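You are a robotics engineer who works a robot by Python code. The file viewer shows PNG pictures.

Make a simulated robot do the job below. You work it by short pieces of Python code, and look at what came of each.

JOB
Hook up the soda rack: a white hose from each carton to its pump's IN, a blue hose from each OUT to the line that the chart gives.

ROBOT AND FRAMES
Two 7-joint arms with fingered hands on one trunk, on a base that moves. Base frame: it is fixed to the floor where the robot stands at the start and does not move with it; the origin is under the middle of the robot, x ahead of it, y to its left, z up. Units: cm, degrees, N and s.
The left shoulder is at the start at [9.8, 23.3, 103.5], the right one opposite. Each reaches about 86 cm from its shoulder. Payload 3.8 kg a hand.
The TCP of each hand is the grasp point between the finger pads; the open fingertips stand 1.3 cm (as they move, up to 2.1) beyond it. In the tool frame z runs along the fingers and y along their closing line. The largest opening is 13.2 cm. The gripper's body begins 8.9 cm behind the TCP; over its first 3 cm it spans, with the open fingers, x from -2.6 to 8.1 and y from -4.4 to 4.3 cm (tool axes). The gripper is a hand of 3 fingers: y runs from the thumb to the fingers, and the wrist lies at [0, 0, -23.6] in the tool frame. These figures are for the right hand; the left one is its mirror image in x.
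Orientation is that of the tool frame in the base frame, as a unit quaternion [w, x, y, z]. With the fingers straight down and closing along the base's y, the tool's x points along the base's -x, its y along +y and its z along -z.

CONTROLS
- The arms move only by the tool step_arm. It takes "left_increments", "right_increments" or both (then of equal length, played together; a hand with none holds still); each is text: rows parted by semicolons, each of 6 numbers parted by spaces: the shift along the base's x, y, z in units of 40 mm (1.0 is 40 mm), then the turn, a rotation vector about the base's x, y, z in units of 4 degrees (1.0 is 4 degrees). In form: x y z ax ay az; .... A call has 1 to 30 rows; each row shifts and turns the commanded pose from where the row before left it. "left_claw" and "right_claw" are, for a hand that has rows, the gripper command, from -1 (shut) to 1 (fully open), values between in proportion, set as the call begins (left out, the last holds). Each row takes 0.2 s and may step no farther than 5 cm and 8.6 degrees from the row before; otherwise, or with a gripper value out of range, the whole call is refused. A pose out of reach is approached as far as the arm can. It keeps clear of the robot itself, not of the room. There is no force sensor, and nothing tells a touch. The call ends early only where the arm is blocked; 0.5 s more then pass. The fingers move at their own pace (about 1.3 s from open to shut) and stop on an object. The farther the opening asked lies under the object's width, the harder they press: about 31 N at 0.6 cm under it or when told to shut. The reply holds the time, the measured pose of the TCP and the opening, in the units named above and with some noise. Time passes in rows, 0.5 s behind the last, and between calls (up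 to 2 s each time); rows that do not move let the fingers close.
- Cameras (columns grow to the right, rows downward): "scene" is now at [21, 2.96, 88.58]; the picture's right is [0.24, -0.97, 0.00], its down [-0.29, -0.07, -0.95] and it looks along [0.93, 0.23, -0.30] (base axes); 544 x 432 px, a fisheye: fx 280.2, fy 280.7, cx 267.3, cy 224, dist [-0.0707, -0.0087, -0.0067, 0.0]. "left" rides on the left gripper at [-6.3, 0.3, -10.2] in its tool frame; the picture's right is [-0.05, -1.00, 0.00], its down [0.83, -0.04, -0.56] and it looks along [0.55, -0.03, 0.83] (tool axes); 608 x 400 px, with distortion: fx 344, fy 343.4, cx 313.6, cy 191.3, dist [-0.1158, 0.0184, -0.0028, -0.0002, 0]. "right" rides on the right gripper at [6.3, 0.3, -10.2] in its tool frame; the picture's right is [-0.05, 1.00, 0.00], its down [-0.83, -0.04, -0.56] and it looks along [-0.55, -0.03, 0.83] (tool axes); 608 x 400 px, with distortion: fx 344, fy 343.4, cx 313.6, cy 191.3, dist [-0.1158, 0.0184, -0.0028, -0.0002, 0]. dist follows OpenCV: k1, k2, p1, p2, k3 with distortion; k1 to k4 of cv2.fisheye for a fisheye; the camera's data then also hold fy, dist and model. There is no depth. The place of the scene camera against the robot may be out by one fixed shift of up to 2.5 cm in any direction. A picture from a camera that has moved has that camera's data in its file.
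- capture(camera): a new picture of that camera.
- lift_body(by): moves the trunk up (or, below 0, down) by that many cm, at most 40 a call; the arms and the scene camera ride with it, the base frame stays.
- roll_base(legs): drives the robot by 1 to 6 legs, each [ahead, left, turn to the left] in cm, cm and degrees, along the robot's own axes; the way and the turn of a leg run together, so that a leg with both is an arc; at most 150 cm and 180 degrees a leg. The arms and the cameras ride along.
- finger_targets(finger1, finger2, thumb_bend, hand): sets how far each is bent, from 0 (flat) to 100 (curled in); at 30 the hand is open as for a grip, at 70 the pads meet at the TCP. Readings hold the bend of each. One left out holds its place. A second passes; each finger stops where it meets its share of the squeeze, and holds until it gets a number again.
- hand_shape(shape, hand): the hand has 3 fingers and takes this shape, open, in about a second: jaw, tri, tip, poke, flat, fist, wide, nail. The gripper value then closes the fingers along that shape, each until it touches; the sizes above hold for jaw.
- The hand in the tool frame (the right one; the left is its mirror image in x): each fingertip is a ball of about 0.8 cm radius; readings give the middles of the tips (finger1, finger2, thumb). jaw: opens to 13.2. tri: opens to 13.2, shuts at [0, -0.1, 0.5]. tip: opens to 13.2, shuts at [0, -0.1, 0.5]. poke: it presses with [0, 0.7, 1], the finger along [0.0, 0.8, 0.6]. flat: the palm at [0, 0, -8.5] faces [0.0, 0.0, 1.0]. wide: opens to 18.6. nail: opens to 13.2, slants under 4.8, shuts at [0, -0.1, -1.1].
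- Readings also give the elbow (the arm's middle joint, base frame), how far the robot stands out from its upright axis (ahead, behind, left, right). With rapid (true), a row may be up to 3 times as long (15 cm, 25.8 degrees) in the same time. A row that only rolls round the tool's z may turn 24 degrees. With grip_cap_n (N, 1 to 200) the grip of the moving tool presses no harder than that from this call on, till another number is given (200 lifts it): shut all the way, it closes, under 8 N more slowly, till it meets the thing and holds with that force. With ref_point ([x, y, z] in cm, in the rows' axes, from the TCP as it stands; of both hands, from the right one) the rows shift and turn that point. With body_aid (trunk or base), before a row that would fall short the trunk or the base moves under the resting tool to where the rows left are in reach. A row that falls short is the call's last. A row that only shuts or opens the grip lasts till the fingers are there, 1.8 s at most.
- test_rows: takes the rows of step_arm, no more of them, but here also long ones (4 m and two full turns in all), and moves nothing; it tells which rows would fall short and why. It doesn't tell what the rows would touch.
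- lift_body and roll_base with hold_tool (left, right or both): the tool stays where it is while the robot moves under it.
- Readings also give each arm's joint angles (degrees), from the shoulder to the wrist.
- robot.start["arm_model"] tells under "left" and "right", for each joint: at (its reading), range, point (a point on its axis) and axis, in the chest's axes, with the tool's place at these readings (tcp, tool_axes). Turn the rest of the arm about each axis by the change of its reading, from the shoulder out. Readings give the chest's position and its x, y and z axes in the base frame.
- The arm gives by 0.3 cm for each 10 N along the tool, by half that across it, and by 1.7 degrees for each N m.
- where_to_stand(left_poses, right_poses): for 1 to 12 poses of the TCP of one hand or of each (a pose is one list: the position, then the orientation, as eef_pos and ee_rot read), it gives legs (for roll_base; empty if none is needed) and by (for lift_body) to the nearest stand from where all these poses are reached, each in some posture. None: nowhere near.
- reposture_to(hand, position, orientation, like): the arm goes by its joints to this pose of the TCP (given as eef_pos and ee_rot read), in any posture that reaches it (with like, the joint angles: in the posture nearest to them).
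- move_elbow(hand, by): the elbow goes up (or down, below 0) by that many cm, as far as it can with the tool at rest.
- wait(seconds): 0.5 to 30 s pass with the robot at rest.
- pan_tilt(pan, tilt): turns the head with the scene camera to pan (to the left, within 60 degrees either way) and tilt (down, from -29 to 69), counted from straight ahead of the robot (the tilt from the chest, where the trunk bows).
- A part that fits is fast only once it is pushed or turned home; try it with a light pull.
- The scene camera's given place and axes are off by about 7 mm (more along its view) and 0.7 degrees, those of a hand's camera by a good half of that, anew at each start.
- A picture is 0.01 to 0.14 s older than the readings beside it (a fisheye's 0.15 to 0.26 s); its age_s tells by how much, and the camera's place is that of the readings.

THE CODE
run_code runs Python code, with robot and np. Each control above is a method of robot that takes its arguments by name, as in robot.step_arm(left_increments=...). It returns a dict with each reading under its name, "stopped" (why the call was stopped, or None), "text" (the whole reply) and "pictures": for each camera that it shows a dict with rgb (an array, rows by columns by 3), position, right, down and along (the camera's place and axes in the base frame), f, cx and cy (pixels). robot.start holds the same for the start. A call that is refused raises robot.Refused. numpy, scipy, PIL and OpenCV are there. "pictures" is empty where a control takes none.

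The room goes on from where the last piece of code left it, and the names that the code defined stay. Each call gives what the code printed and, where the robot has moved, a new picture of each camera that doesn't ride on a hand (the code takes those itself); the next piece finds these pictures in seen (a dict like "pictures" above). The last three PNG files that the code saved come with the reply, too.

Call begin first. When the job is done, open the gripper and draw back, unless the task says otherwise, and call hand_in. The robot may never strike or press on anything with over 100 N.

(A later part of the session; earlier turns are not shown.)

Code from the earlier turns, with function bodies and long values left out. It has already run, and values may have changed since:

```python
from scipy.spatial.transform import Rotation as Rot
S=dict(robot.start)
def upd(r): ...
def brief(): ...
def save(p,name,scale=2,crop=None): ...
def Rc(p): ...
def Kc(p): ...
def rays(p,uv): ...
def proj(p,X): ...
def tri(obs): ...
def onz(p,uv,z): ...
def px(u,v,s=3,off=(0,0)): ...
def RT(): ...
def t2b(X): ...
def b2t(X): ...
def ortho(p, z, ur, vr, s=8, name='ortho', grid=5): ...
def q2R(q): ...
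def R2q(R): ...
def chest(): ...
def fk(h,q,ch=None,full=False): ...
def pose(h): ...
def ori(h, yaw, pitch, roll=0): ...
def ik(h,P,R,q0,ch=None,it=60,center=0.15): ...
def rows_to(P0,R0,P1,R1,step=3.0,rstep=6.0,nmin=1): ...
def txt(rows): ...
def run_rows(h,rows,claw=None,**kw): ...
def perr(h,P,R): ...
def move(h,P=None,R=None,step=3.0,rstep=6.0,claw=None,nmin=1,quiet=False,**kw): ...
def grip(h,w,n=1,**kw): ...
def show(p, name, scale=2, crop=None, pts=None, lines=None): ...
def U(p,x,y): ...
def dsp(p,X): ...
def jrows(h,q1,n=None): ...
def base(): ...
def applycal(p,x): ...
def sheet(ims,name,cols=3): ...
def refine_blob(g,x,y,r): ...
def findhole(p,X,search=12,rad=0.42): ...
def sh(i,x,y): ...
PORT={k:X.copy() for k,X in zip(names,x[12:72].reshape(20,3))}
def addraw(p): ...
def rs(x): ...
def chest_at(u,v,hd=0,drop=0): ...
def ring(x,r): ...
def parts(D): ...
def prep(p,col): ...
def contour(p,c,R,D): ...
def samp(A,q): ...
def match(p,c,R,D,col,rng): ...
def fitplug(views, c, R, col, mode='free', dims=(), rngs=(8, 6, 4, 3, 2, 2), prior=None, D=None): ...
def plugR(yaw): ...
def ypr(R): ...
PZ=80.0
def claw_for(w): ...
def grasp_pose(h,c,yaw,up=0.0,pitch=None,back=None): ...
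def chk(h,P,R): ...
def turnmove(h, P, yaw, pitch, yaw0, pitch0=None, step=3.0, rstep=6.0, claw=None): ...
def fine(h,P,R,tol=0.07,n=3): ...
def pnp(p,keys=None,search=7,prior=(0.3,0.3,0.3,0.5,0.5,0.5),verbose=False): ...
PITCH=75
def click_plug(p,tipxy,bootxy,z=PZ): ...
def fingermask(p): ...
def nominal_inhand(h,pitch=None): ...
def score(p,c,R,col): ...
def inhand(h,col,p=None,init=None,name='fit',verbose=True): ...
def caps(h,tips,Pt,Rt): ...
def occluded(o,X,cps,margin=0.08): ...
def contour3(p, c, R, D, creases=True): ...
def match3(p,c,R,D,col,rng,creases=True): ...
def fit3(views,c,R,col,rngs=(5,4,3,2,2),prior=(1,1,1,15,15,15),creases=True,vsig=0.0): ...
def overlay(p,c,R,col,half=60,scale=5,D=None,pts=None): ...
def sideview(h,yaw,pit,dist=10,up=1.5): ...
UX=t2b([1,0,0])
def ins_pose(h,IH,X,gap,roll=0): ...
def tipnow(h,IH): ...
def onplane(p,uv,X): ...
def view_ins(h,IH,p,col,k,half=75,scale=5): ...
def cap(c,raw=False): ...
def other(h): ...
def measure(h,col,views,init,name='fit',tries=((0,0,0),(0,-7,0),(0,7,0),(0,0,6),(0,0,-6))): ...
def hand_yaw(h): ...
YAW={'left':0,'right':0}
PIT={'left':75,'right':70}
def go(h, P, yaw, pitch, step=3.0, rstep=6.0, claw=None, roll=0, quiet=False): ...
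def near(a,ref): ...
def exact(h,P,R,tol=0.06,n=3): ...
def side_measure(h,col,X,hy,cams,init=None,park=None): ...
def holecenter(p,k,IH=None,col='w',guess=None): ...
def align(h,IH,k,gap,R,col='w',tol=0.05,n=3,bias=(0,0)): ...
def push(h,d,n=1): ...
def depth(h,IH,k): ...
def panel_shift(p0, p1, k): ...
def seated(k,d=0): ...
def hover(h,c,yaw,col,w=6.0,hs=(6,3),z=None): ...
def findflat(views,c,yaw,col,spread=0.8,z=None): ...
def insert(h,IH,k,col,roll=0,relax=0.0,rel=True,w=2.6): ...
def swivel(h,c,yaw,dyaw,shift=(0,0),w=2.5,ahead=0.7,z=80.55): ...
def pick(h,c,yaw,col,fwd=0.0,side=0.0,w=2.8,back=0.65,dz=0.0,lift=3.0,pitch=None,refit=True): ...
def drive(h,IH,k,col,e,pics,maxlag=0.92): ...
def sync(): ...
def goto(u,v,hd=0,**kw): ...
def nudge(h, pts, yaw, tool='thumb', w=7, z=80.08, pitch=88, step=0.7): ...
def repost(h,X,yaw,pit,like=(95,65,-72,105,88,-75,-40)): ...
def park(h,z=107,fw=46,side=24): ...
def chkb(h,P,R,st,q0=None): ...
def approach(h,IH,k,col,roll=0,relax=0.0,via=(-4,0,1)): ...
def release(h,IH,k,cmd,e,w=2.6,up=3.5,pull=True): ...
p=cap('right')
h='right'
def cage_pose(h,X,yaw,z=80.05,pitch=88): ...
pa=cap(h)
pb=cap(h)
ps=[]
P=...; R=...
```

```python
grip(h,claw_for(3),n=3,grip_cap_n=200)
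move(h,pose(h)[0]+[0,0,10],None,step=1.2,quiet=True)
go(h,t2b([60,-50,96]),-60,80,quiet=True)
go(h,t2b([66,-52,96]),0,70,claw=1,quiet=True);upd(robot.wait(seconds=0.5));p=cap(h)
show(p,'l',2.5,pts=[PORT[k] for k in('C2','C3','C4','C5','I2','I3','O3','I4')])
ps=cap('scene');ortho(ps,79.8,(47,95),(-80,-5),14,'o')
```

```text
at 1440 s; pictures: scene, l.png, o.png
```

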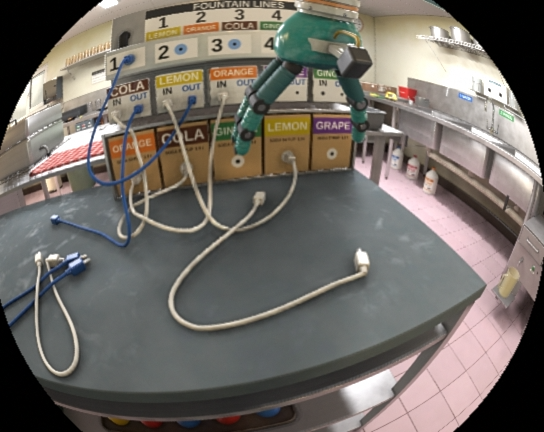

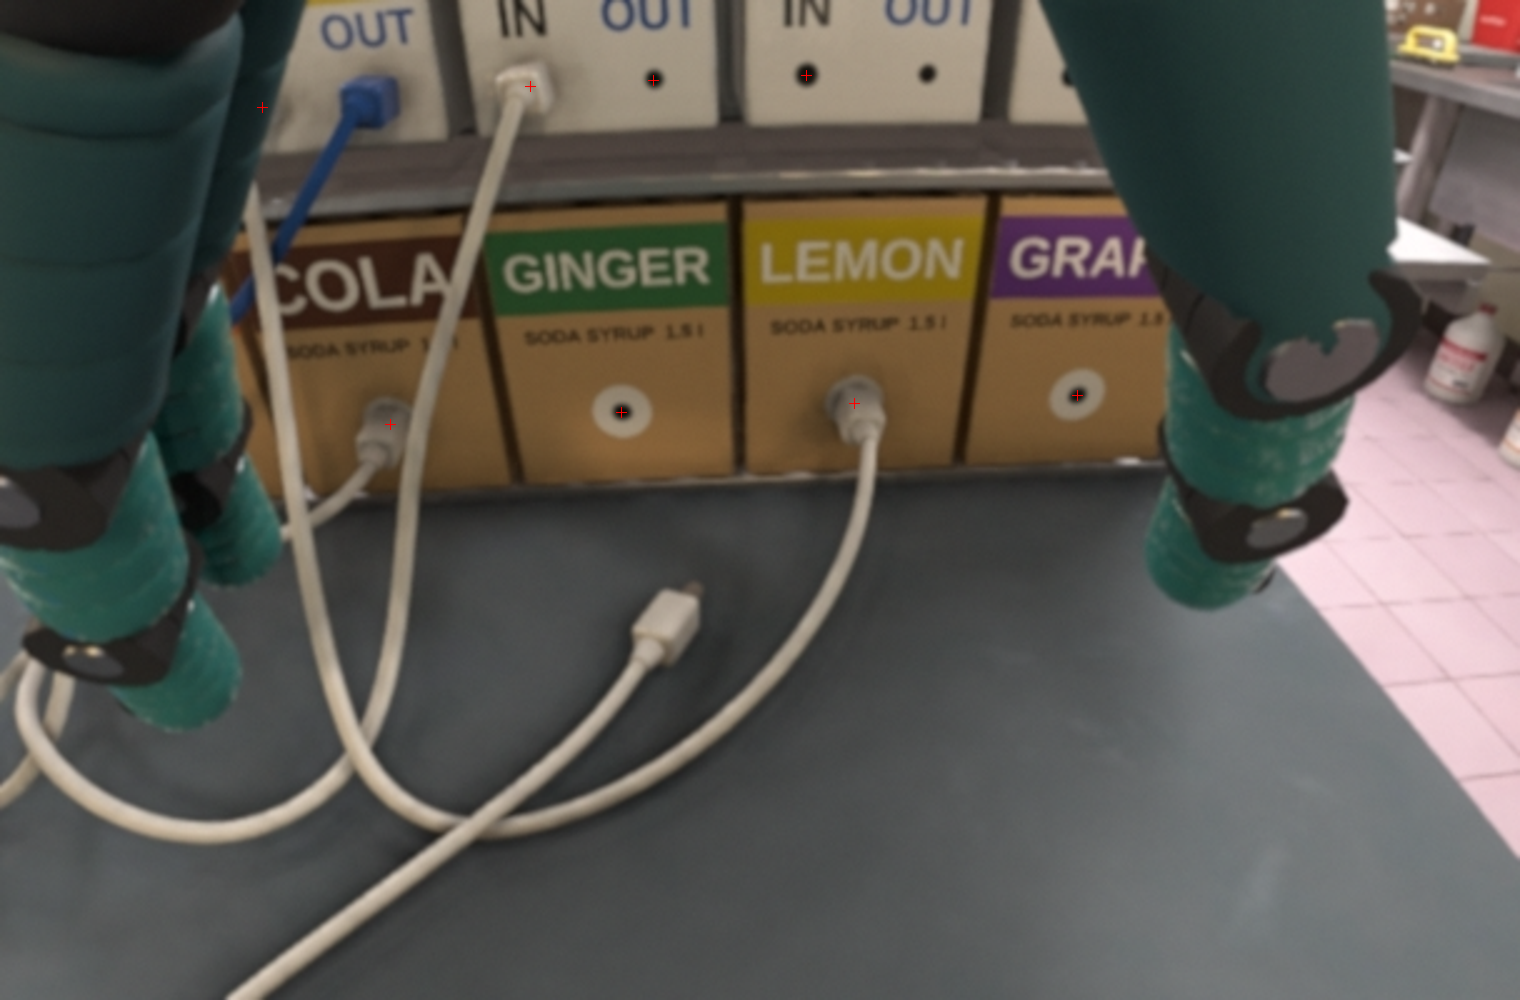

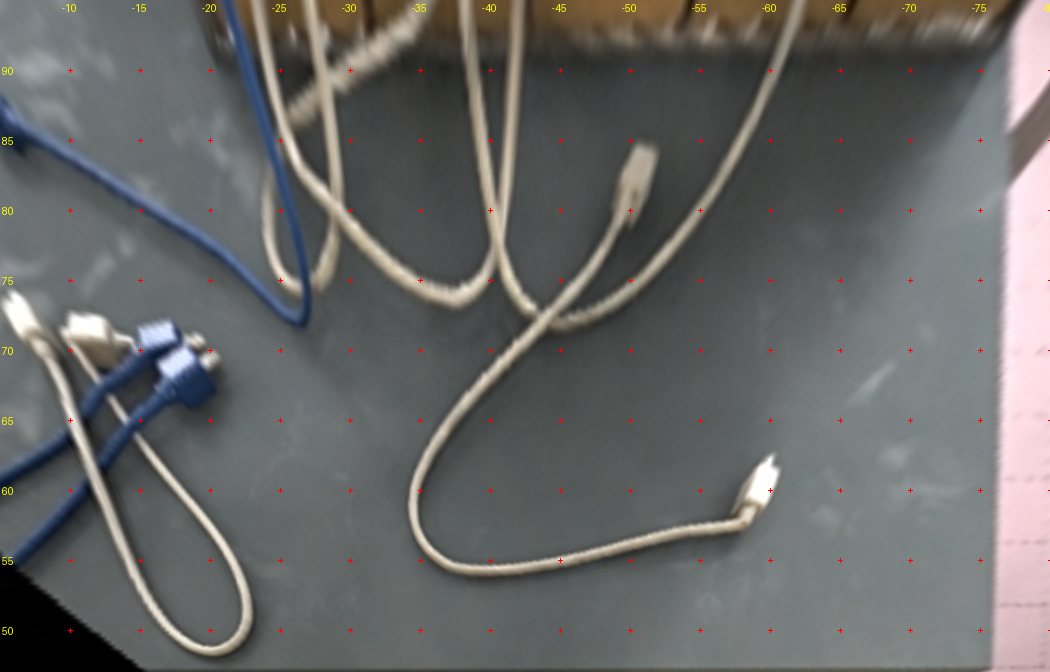

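```python
c=t2b([60.3,-59.2,PZ]);yaw=-27
go(h,t2b([60,-58,94]),-20,PITCH,quiet=True)
goto(12,-48,10,hold_tool='right')
c,Rp,yaw=hover('right',c,yaw,'w');print(b2t(c),yaw)
```

```text
base [ 12.16 -47.64  10.3 ] None
  view [ 60.42 -59.07  80.  ] [-21.35  -0.14   3.53] sc 0.85
  view [ 60.31 -59.03  80.  ] [-21.62  -0.06   2.68] sc 0.83
q [68.2, 53.3, -71.5, 110.9, 59.7, -87.3, 20.1]
[ 60.37 -59.05  80.  ] -21.48922023727434
at 1447 s; pictures: scene, fit.png
```

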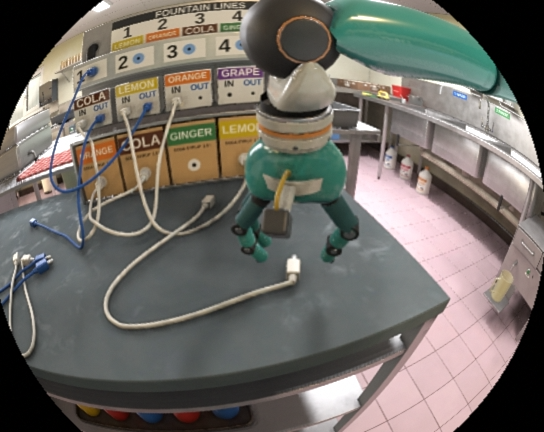

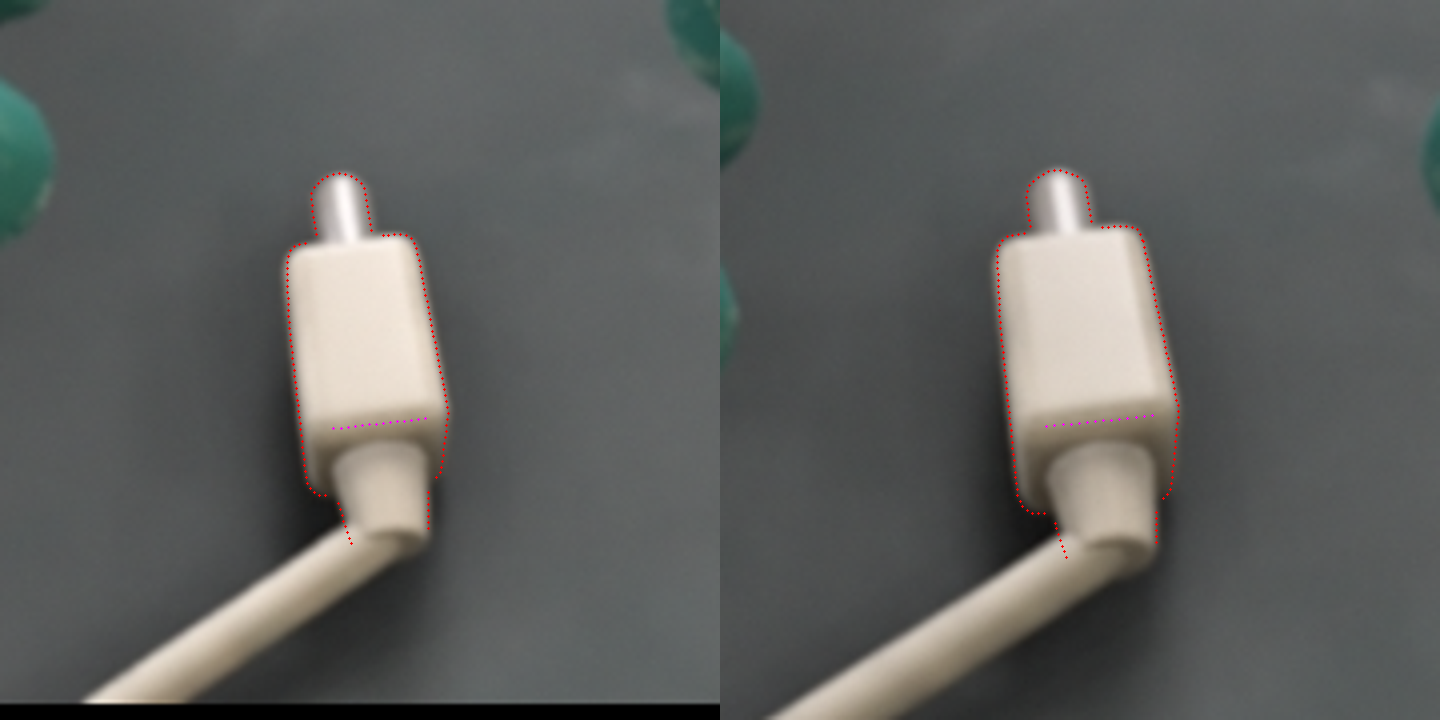

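```python
vs=pick('right',c,yaw,'w',fwd=0.8)
assert 1.0<S['right_gripper_width']<1.45
ps=[]
for X,y,pt in [((61,-53,96),-10,68),((64,-47,112),0,52),((72,-46,126),5,40),((76,-48,134),10,35),((75,-48,141),10,33)]:
    go('right',t2b(X),y,pt,step=1.0,quiet=True);upd(robot.wait(seconds=0.5));ps.append(cap('scene'))
sheet([show(q,None,2.4,(20,80,420,380)) for q in ps[1:]],'s',2)
```

```text
view [ 60.31 -58.94  79.99] [-22.1    0.2   -0.07] sc 0.76
  correction (fwd,left,up) [-0.18 -0.1   0.04] yaw -0.6
  view [ 60.17 -59.03  80.01] [-21.96   0.13   0.37] sc 0.79
  correction (fwd,left,up) [ 0.1   0.04 -0.01] yaw 0.1
closed [[1.22, 1.04, 0.58], [-1.19, 1.51, 0.55], [0.03, -1.28, 0.3]] 1.16
at 1474 s; pictures: scene, pick.png, s.png
```

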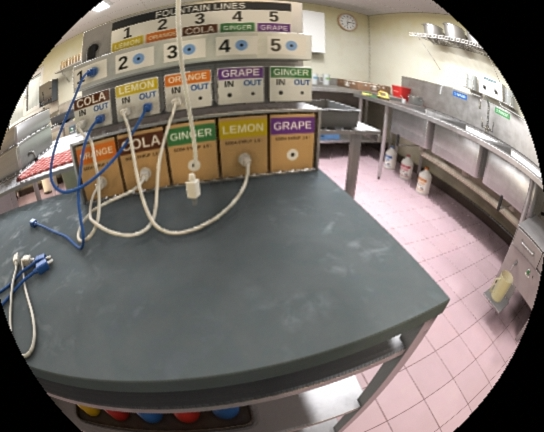

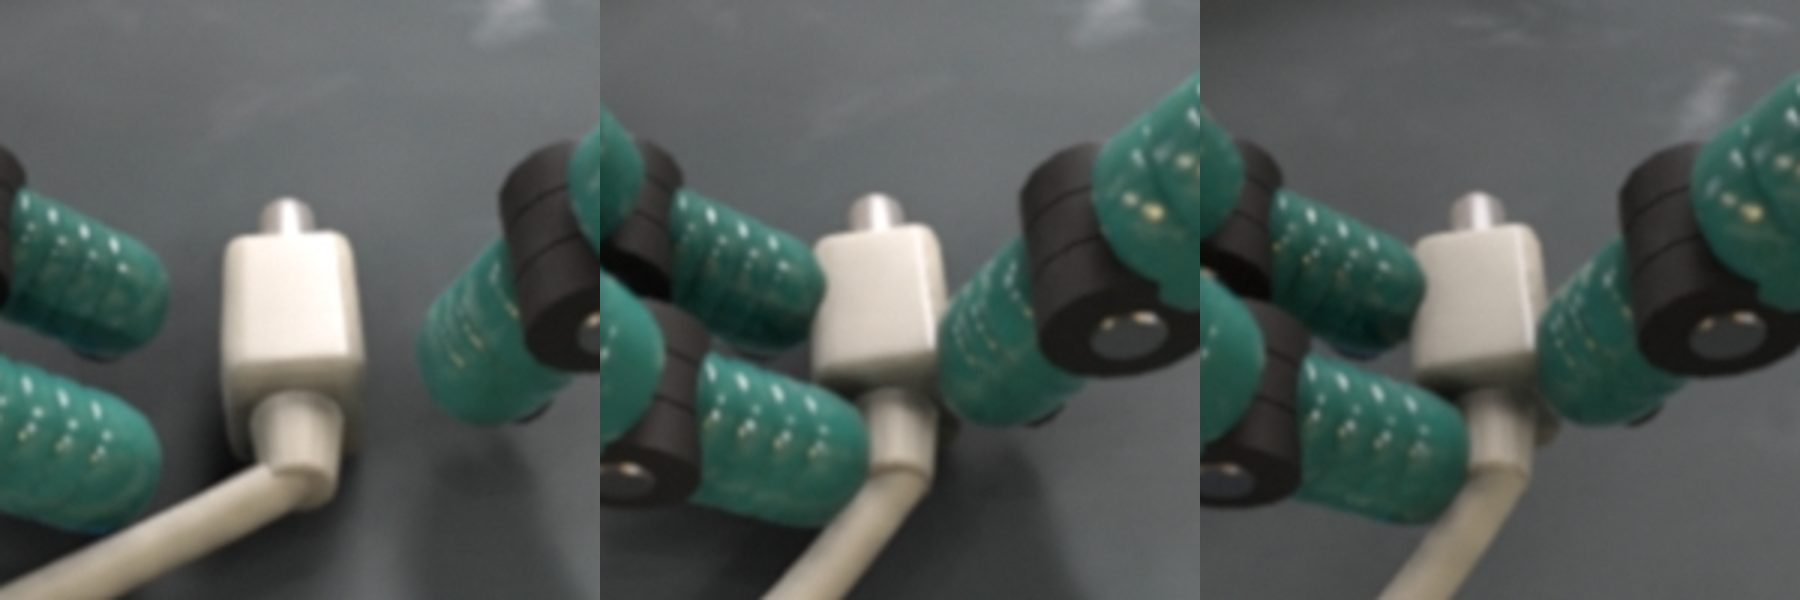

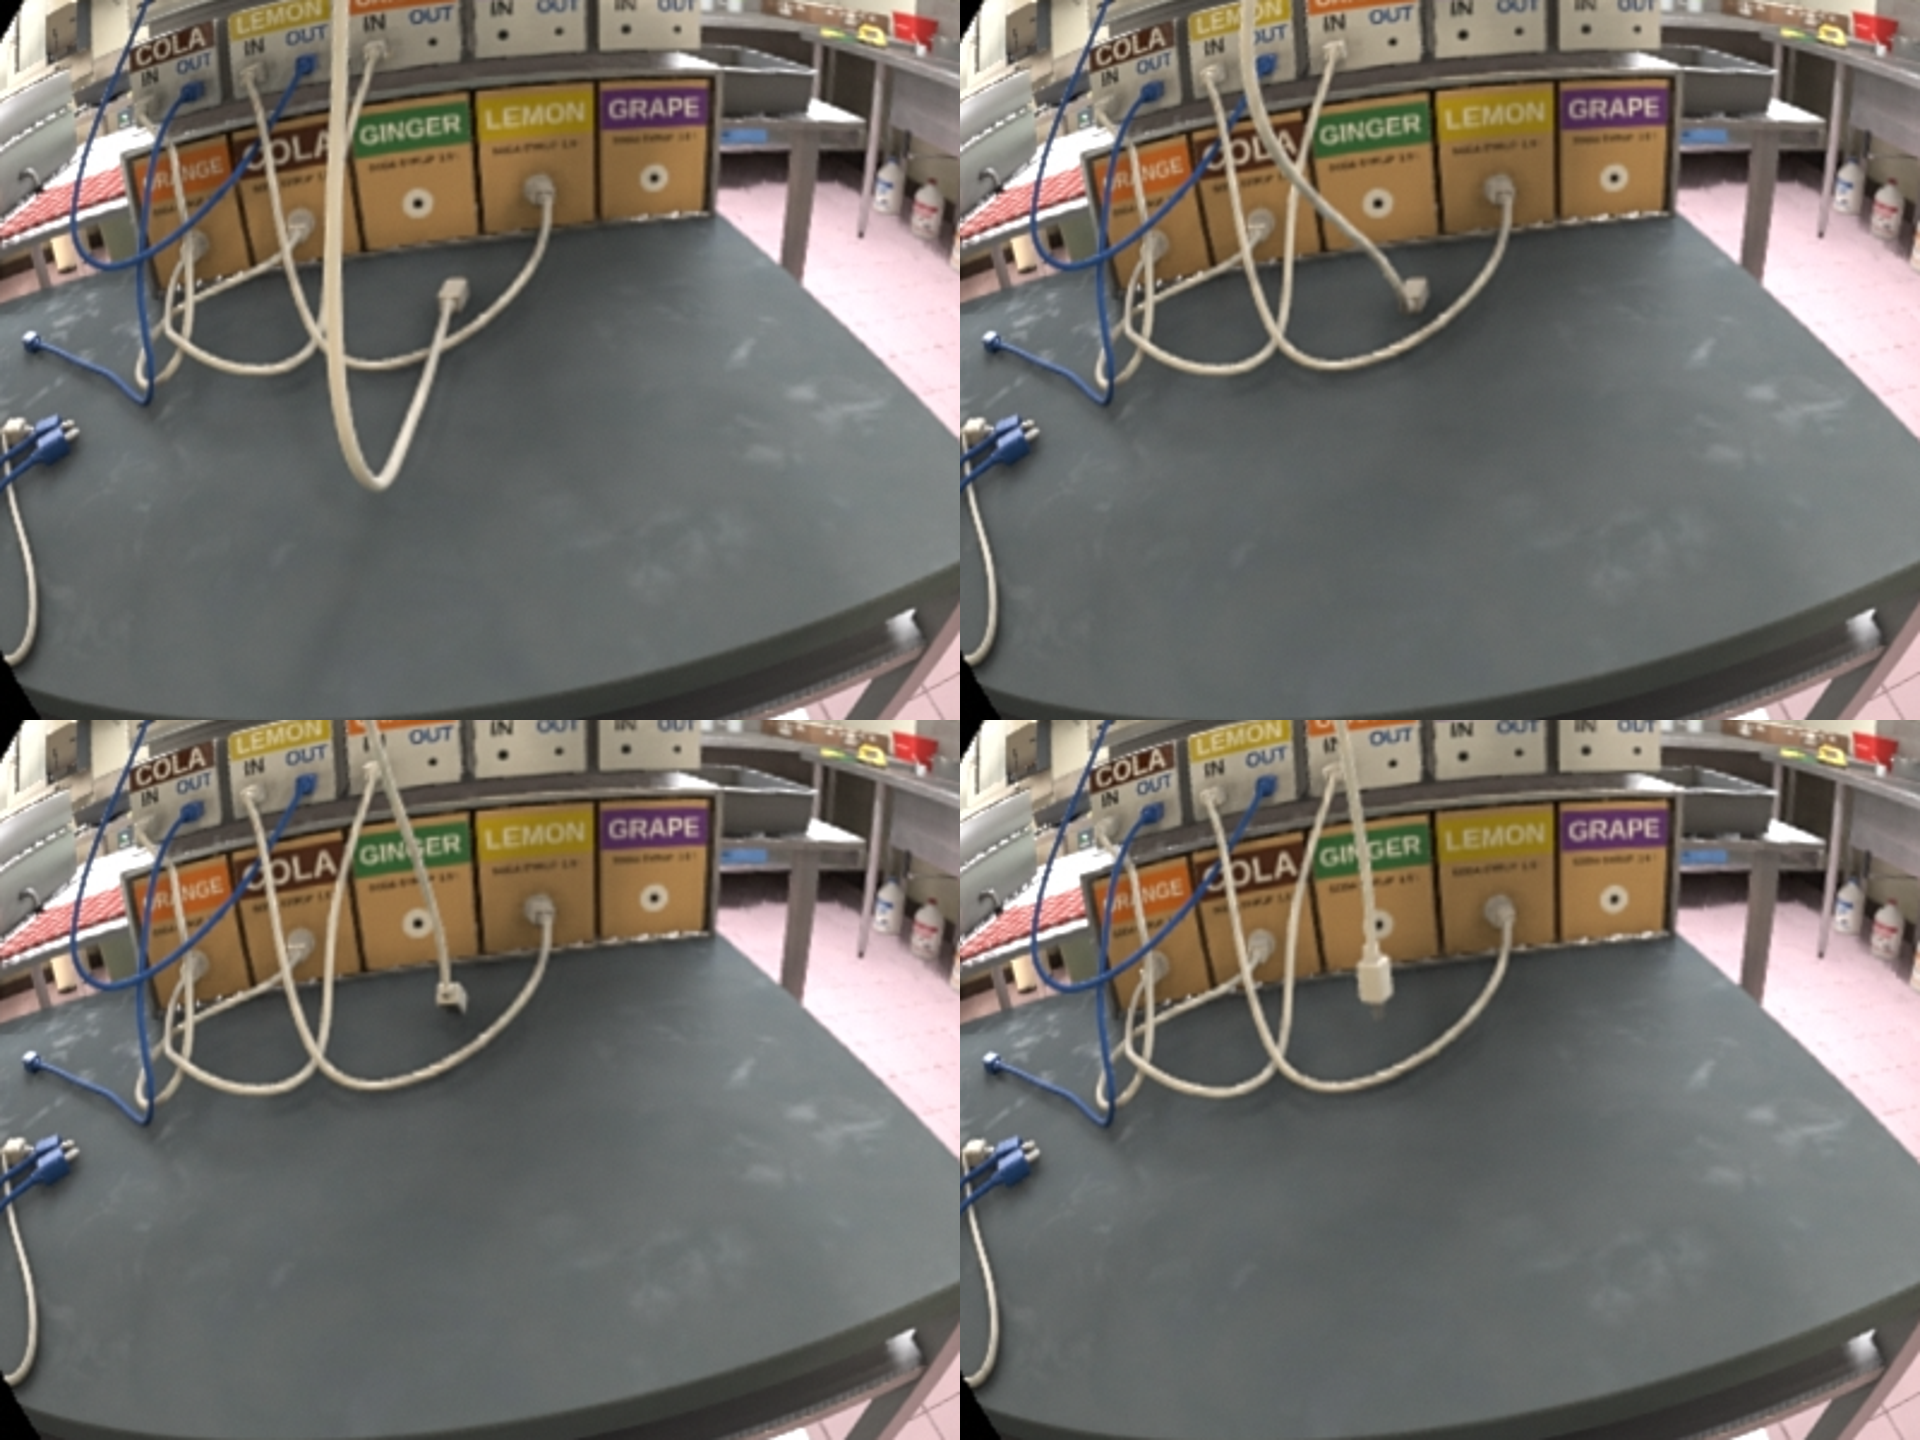

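```python
go('right',t2b([60,-43,141]),10,33,step=0.7,quiet=True);upd(robot.wait(seconds=5))
ps=[]
for X,y,pt in [((59,-42,135),10,33),((63,-48,129),10,35),((69,-56,122),12,42),((75,-63,113),20,52)]:
    go('right',t2b(X),y,pt,step=0.7,quiet=True);ps.append(cap('scene'))
sheet([show(q,None,2.2,(20,80,440,400)) for q in ps],'s',2)
```

```text
at 1501 s; pictures: scene, s.png
```

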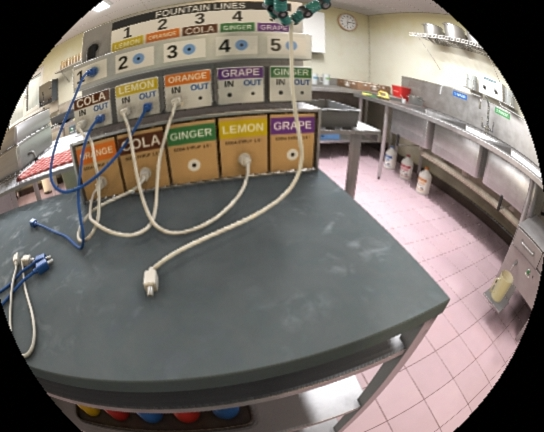

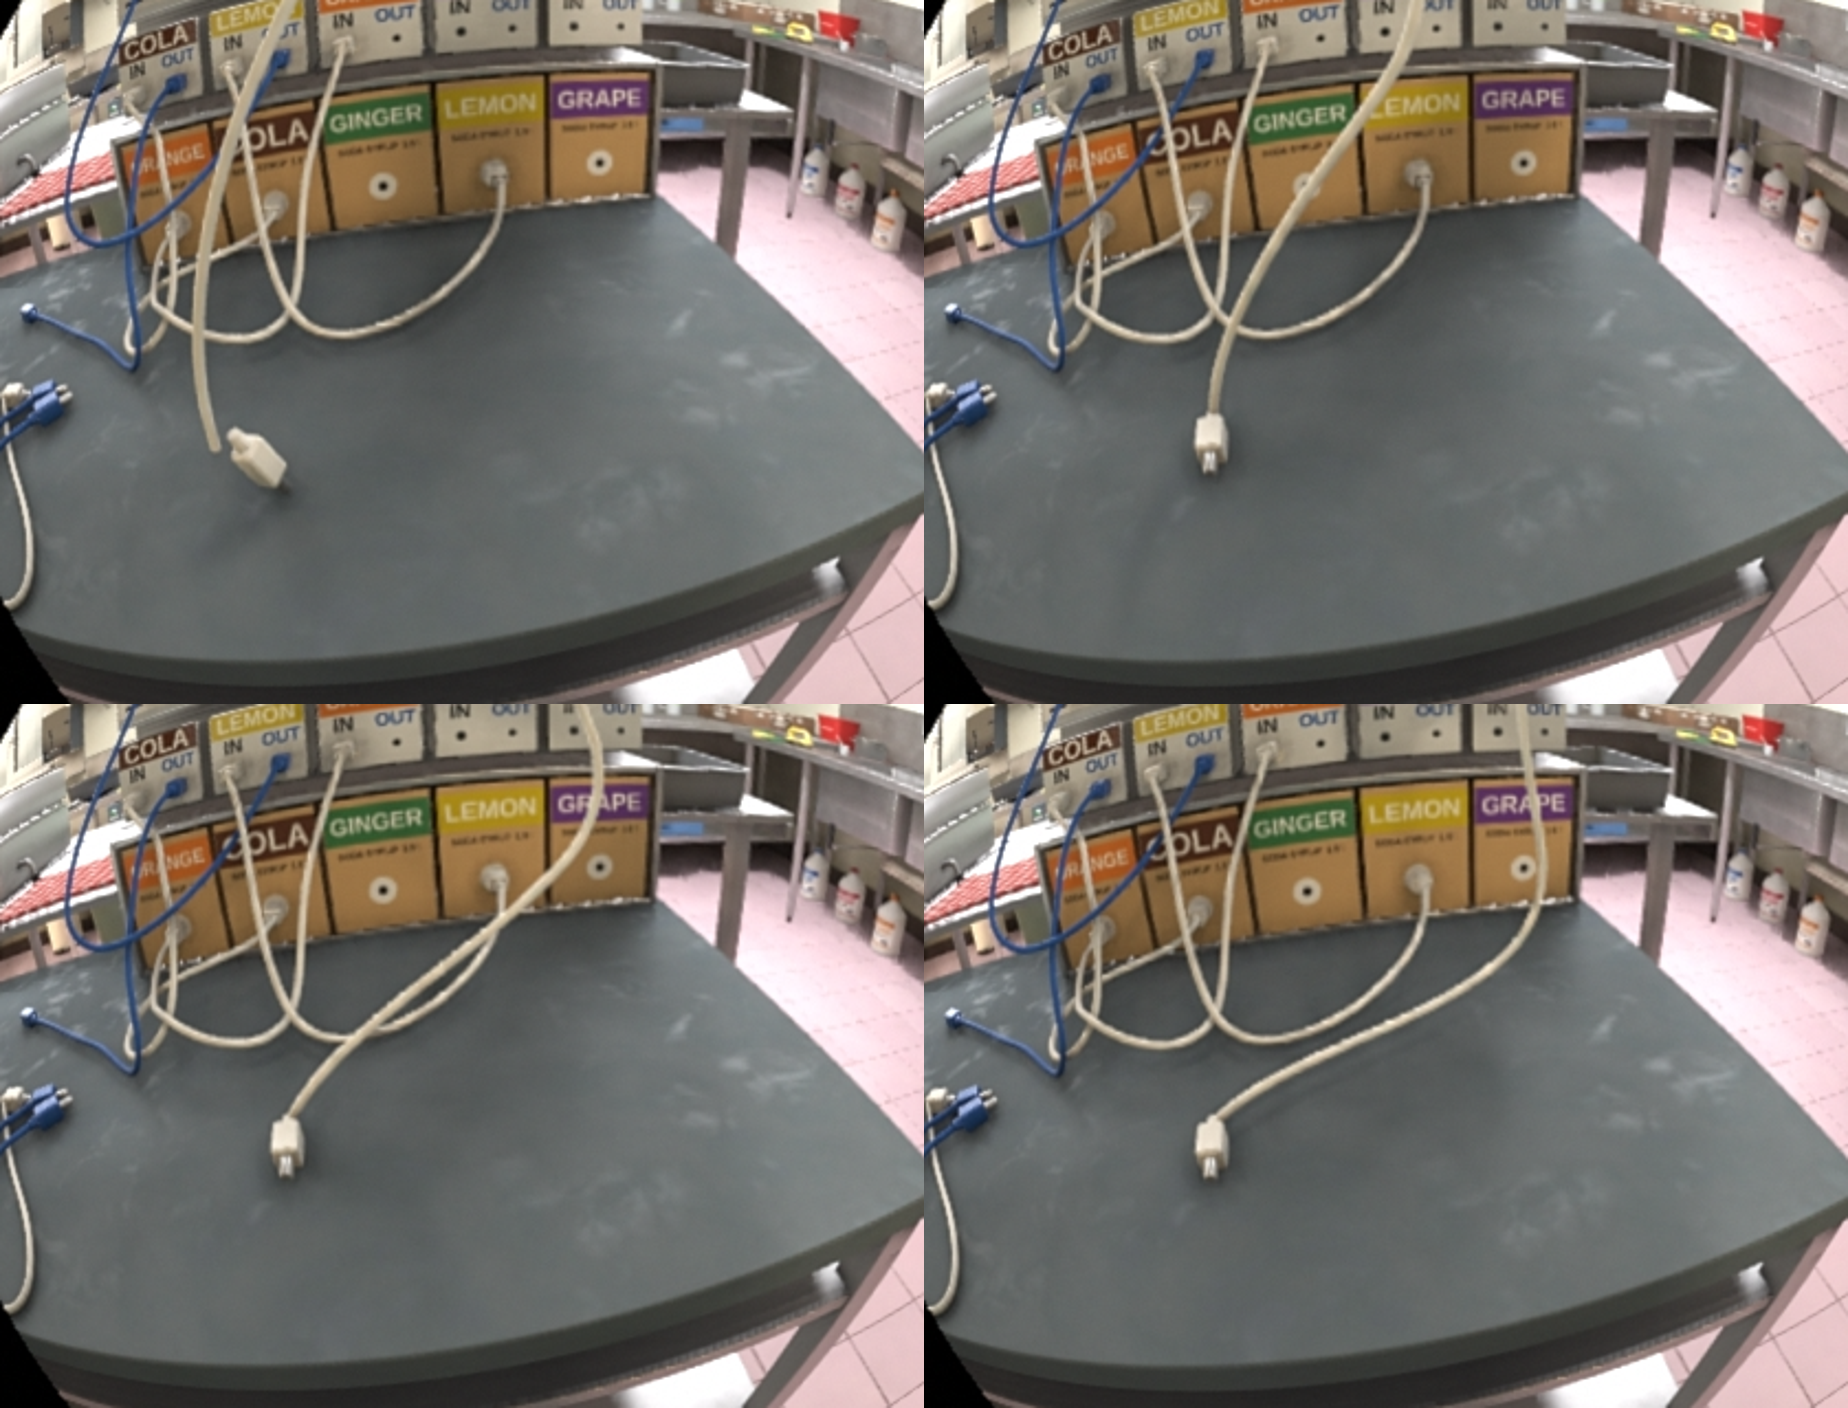

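```python
goto(19.3,-60,22,hold_tool='right');assert abs(base()[2]-22)<2
IH,views=side_measure('right','w',(77,-68,103),30,[(-64,50,10,2),(-72,62,9,3)])
park('left')
P,R=ins_pose('right',IH,PORT['C5'],1.3,0);print(b2t(P),'wrist',b2t(P-23.6*R[:,2]),chk('right',P,R),chk('right',P+3.3*UX,R))
```

```text
base [ 19.62 -59.45  22.2 ] None
  sc 0.82 c [-0.83  0.1   1.09] tip [-3.55  0.05  1.74] ypr [-0.97 -1.61 -4.9 ] off 0.02
  sc 0.82 c [-0.83  0.09  1.11] tip [-3.55  0.05  1.73] ypr [-0.9  -2.29 -3.63] off 0.02
  sc 0.80 c [-0.86  0.08  1.08] tip [-3.56  0.03  1.78] ypr [-0.99 -0.51 -3.68] off 0.01
[ 88.16 -70.42  84.74] wrist [ 82.69 -70.51 107.7 ] (array([ 74.,  58., -74.,  70.,  78., -67., -39.]), 0.0, 48) (array([ 75.,  52., -73.,  57.,  80., -67., -47.]), 0.0, 48)
at 1520 s; pictures: scene, fit.png
```

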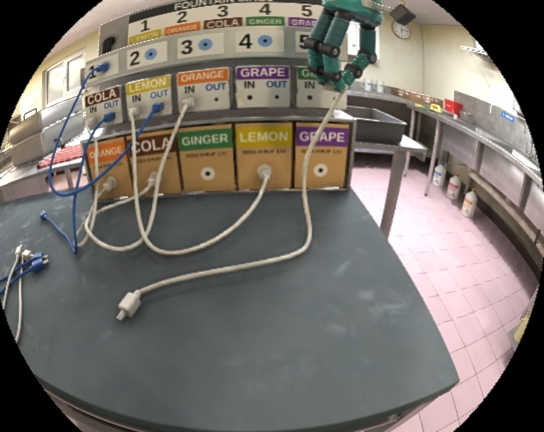

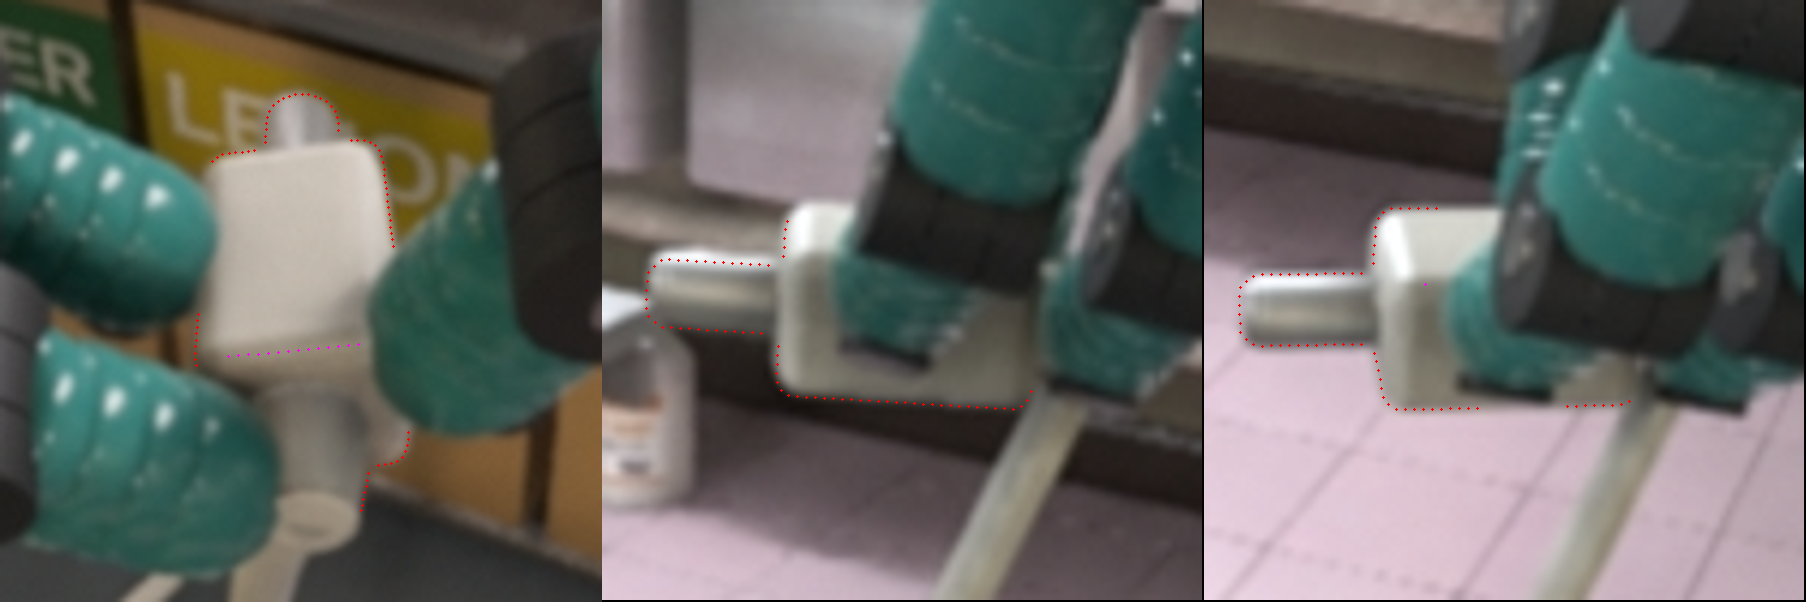

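```python
go('right',t2b([86,-73,102]),5,PITCH,step=1.0,quiet=True);p1=cap('scene')
go('right',t2b([87,-73,94]),0,PITCH,step=0.8,quiet=True);p2=cap('scene')
go('right',t2b([86,-71,87]),0,PITCH,step=0.8,quiet=True);p3=cap('scene')
sheet([show(q,None,1.9,(80,40,420,360)) for q in (p1,p2,p3)],'s',3);show(cap('right'),'l',1.6)
```

```text
at 1527 s; pictures: scene, s.png, l.png
```

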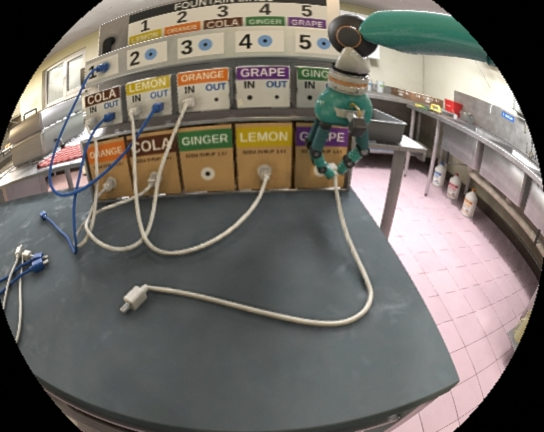

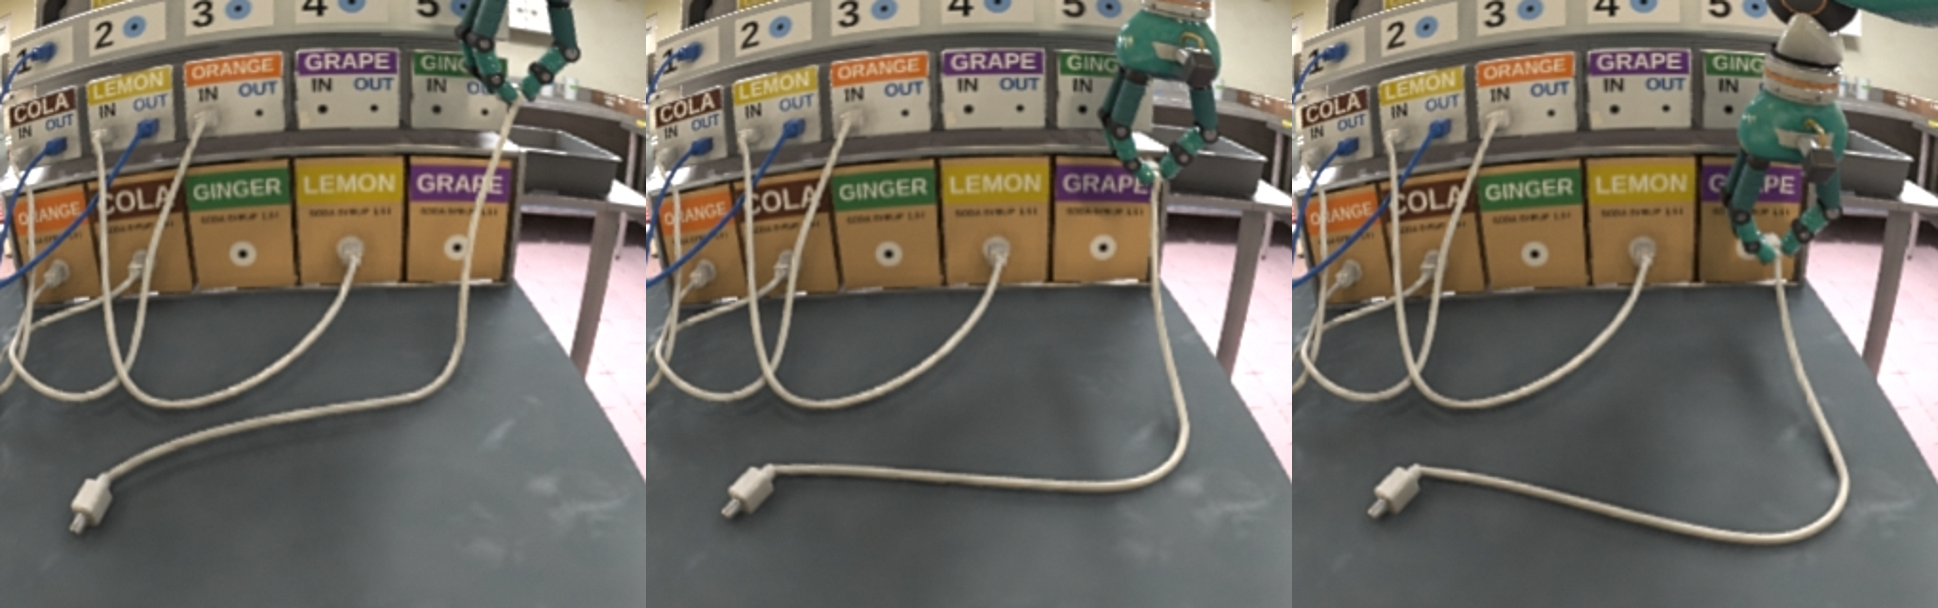

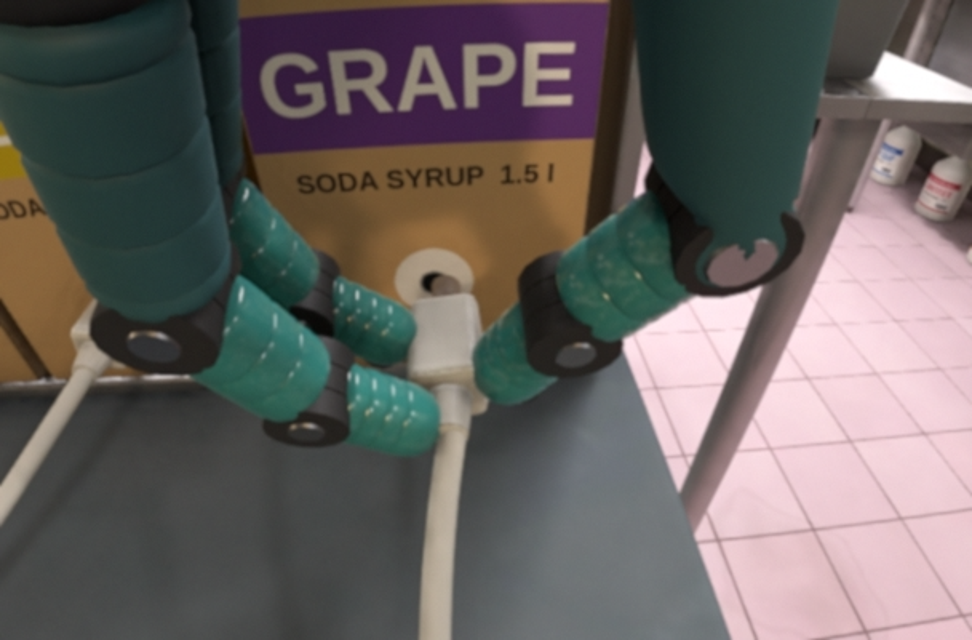

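```python
drive.__defaults__=(1.1,)
def approach(h,IH,k,col,roll=0,relax=0.0,via=None):
    P,R=ins_pose(h,IH,PORT[k],1.3,roll)
    if relax:
        ax=Rot.from_rotvec(UX*np.radians(roll)).as_matrix()@t2b([0,-1,0])
        R=Rot.from_rotvec(ax*np.radians(relax)).as_matrix()@R;P=PORT[k]-1.3*UX-R@(IH[0]+2.795*IH[1][:,0])
    q,e,m=chk(h,P+3.3*UX,R)
    if e>0.1: raise RuntimeError('reach %s %s'%(q,e))
    via=(-float(np.clip((P-pose(h)[0])@UX,1.5,4)),0,0.7)
    assert abs(YAW[h])<45
    move(h,P+t2b(via),R,step=1.2,rstep=4,quiet=True);move(h,P,R,step=1.2,quiet=True);YAW[h]=0;PIT[h]=PITCH
    p1,e=align(h,IH,k,1.3,R,col,tol=0.1,n=1)
    push(h,[-e[0]-0.55,-e[1],-e[2]])
    p2,e=align(h,IH,k,0.55,R,col,tol=0.06,n=3)
    return R,e,[p1,p2]
ok,cmd,e=insert('right',IH,'C5','w');print(ok,cmd,e)
```

```text
gap 1.20  dv 0.04 dz 0.25 | hole off [ 0.04 -0.02] r 0.45 con 109 n 32
  gap 1.20  dv 0.03 dz 0.04 | hole off [-0.04  0.04] r 0.45 con 107 n 36
  gap 0.57  dv -0.03 dz -0.12 | hole off [-0.06  0.08] r 0.44 con 103 n 29
  gap 0.59  dv -0.06 dz 0.11 | hole off [-0.06 -0.13] r 0.46 con 102 n 22
  gap 0.57  dv 0.11 dz -0.01 | hole off [-0.12 -0.05] r 0.46 con 103 n 26
  gap 0.51  dv -0.07 dz -0.06 | hole off [-0.06 -0.13] r 0.45 con 103 n 26
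  cmd 0.10 [ 0.03 -0.06 -0.07]
  cmd 0.50 [ 0.34 -0.01 -0.09]
  cmd 0.80 [ 0.58 -0.14 -0.2 ]
  cmd 1.10 [ 0.78 -0.07 -0.21]
  cmd 1.40 [ 0.87 -0.07 -0.16]
  cmd 1.70 [ 1.07 -0.11 -0.17]
  cmd 2.00 [ 1.35  0.01 -0.09]
  cmd 2.30 [ 1.36 -0.07 -0.12]
  after light pull [ 1.39 -0.14 -0.13]
True 2.3 [ 1.36 -0.07 -0.12]
at 1541 s; pictures: scene, ins.png
```

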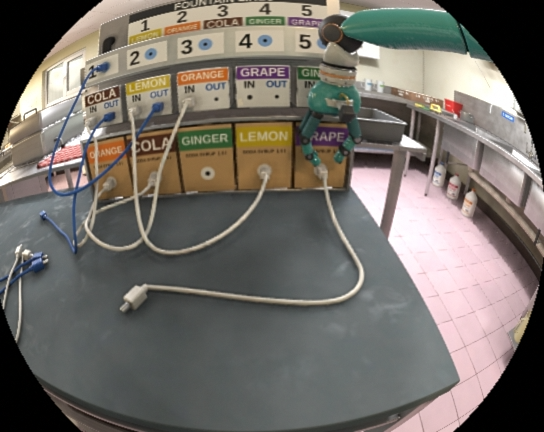

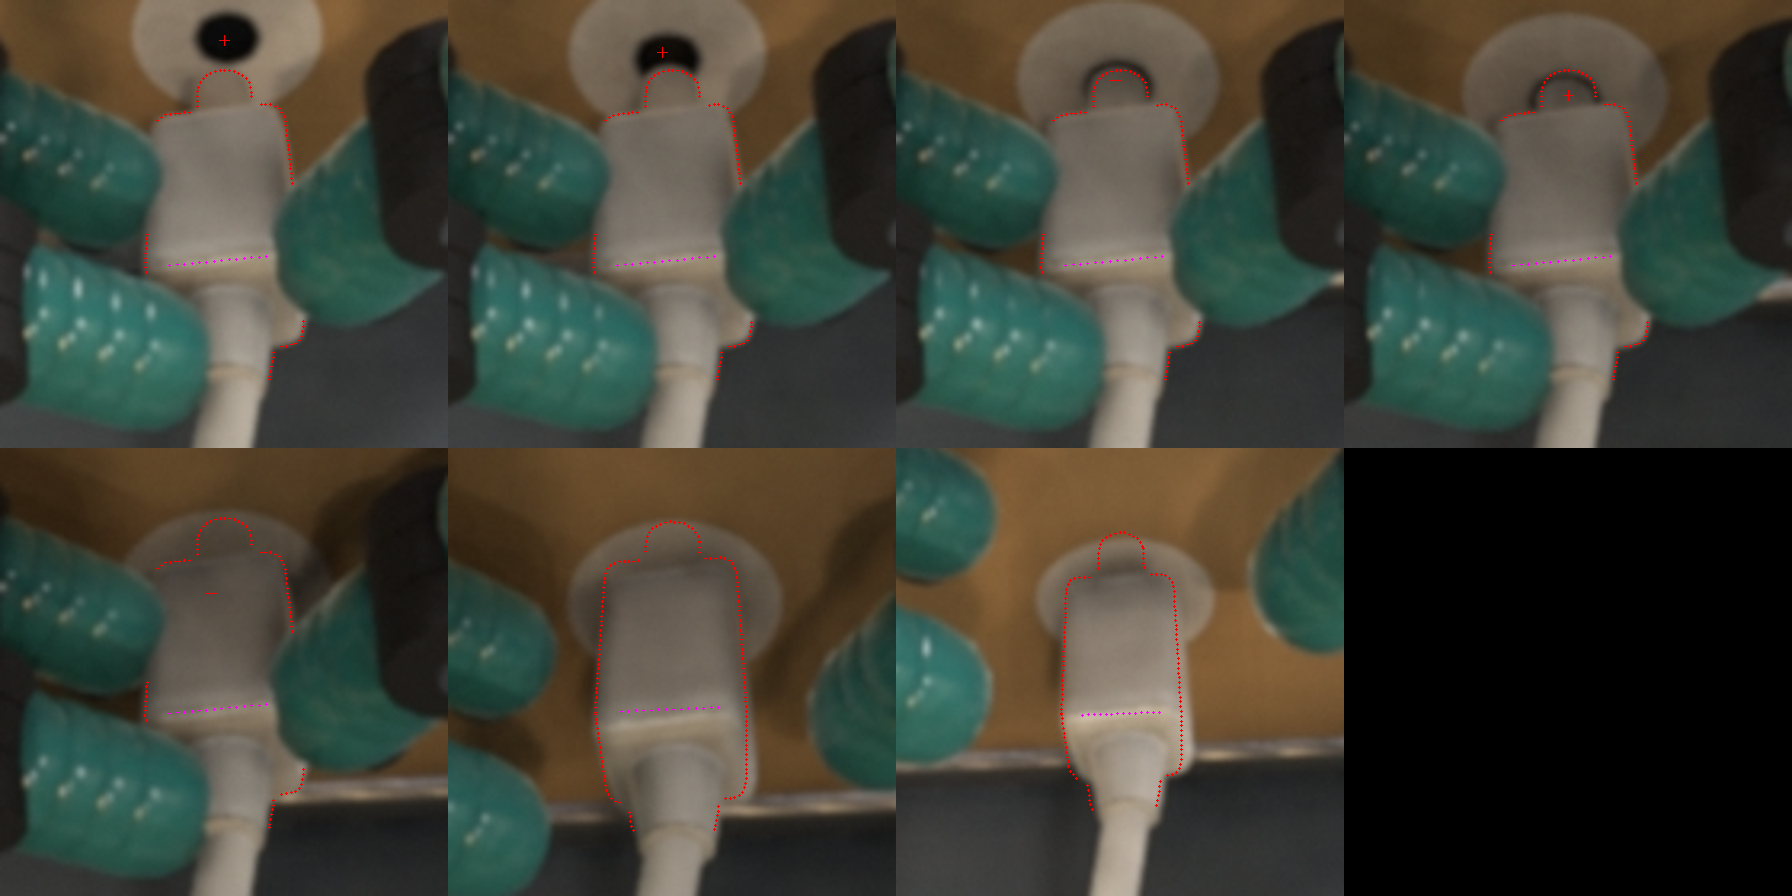

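```python
go('right',t2b([76,-68,100]),0,PITCH,step=2,quiet=True)
park('right');goto(12,-25,10);goto(15,6,10)
upd(robot.pan_tilt(pan=-20,tilt=30))
go('right',t2b([63,-10,90]),15,80,claw=1,quiet=True);upd(robot.wait(seconds=0.5));p=cap('right');show(p,'l',2)
ortho(p,79.9,(55,85),(-28,8),25,'o',grid=2)
```

```text
base [ 12.13 -25.74   9.5 ] None
base [14.98  5.69  9.7 ] None
at 1556 s; pictures: scene, l.png, o.png
```

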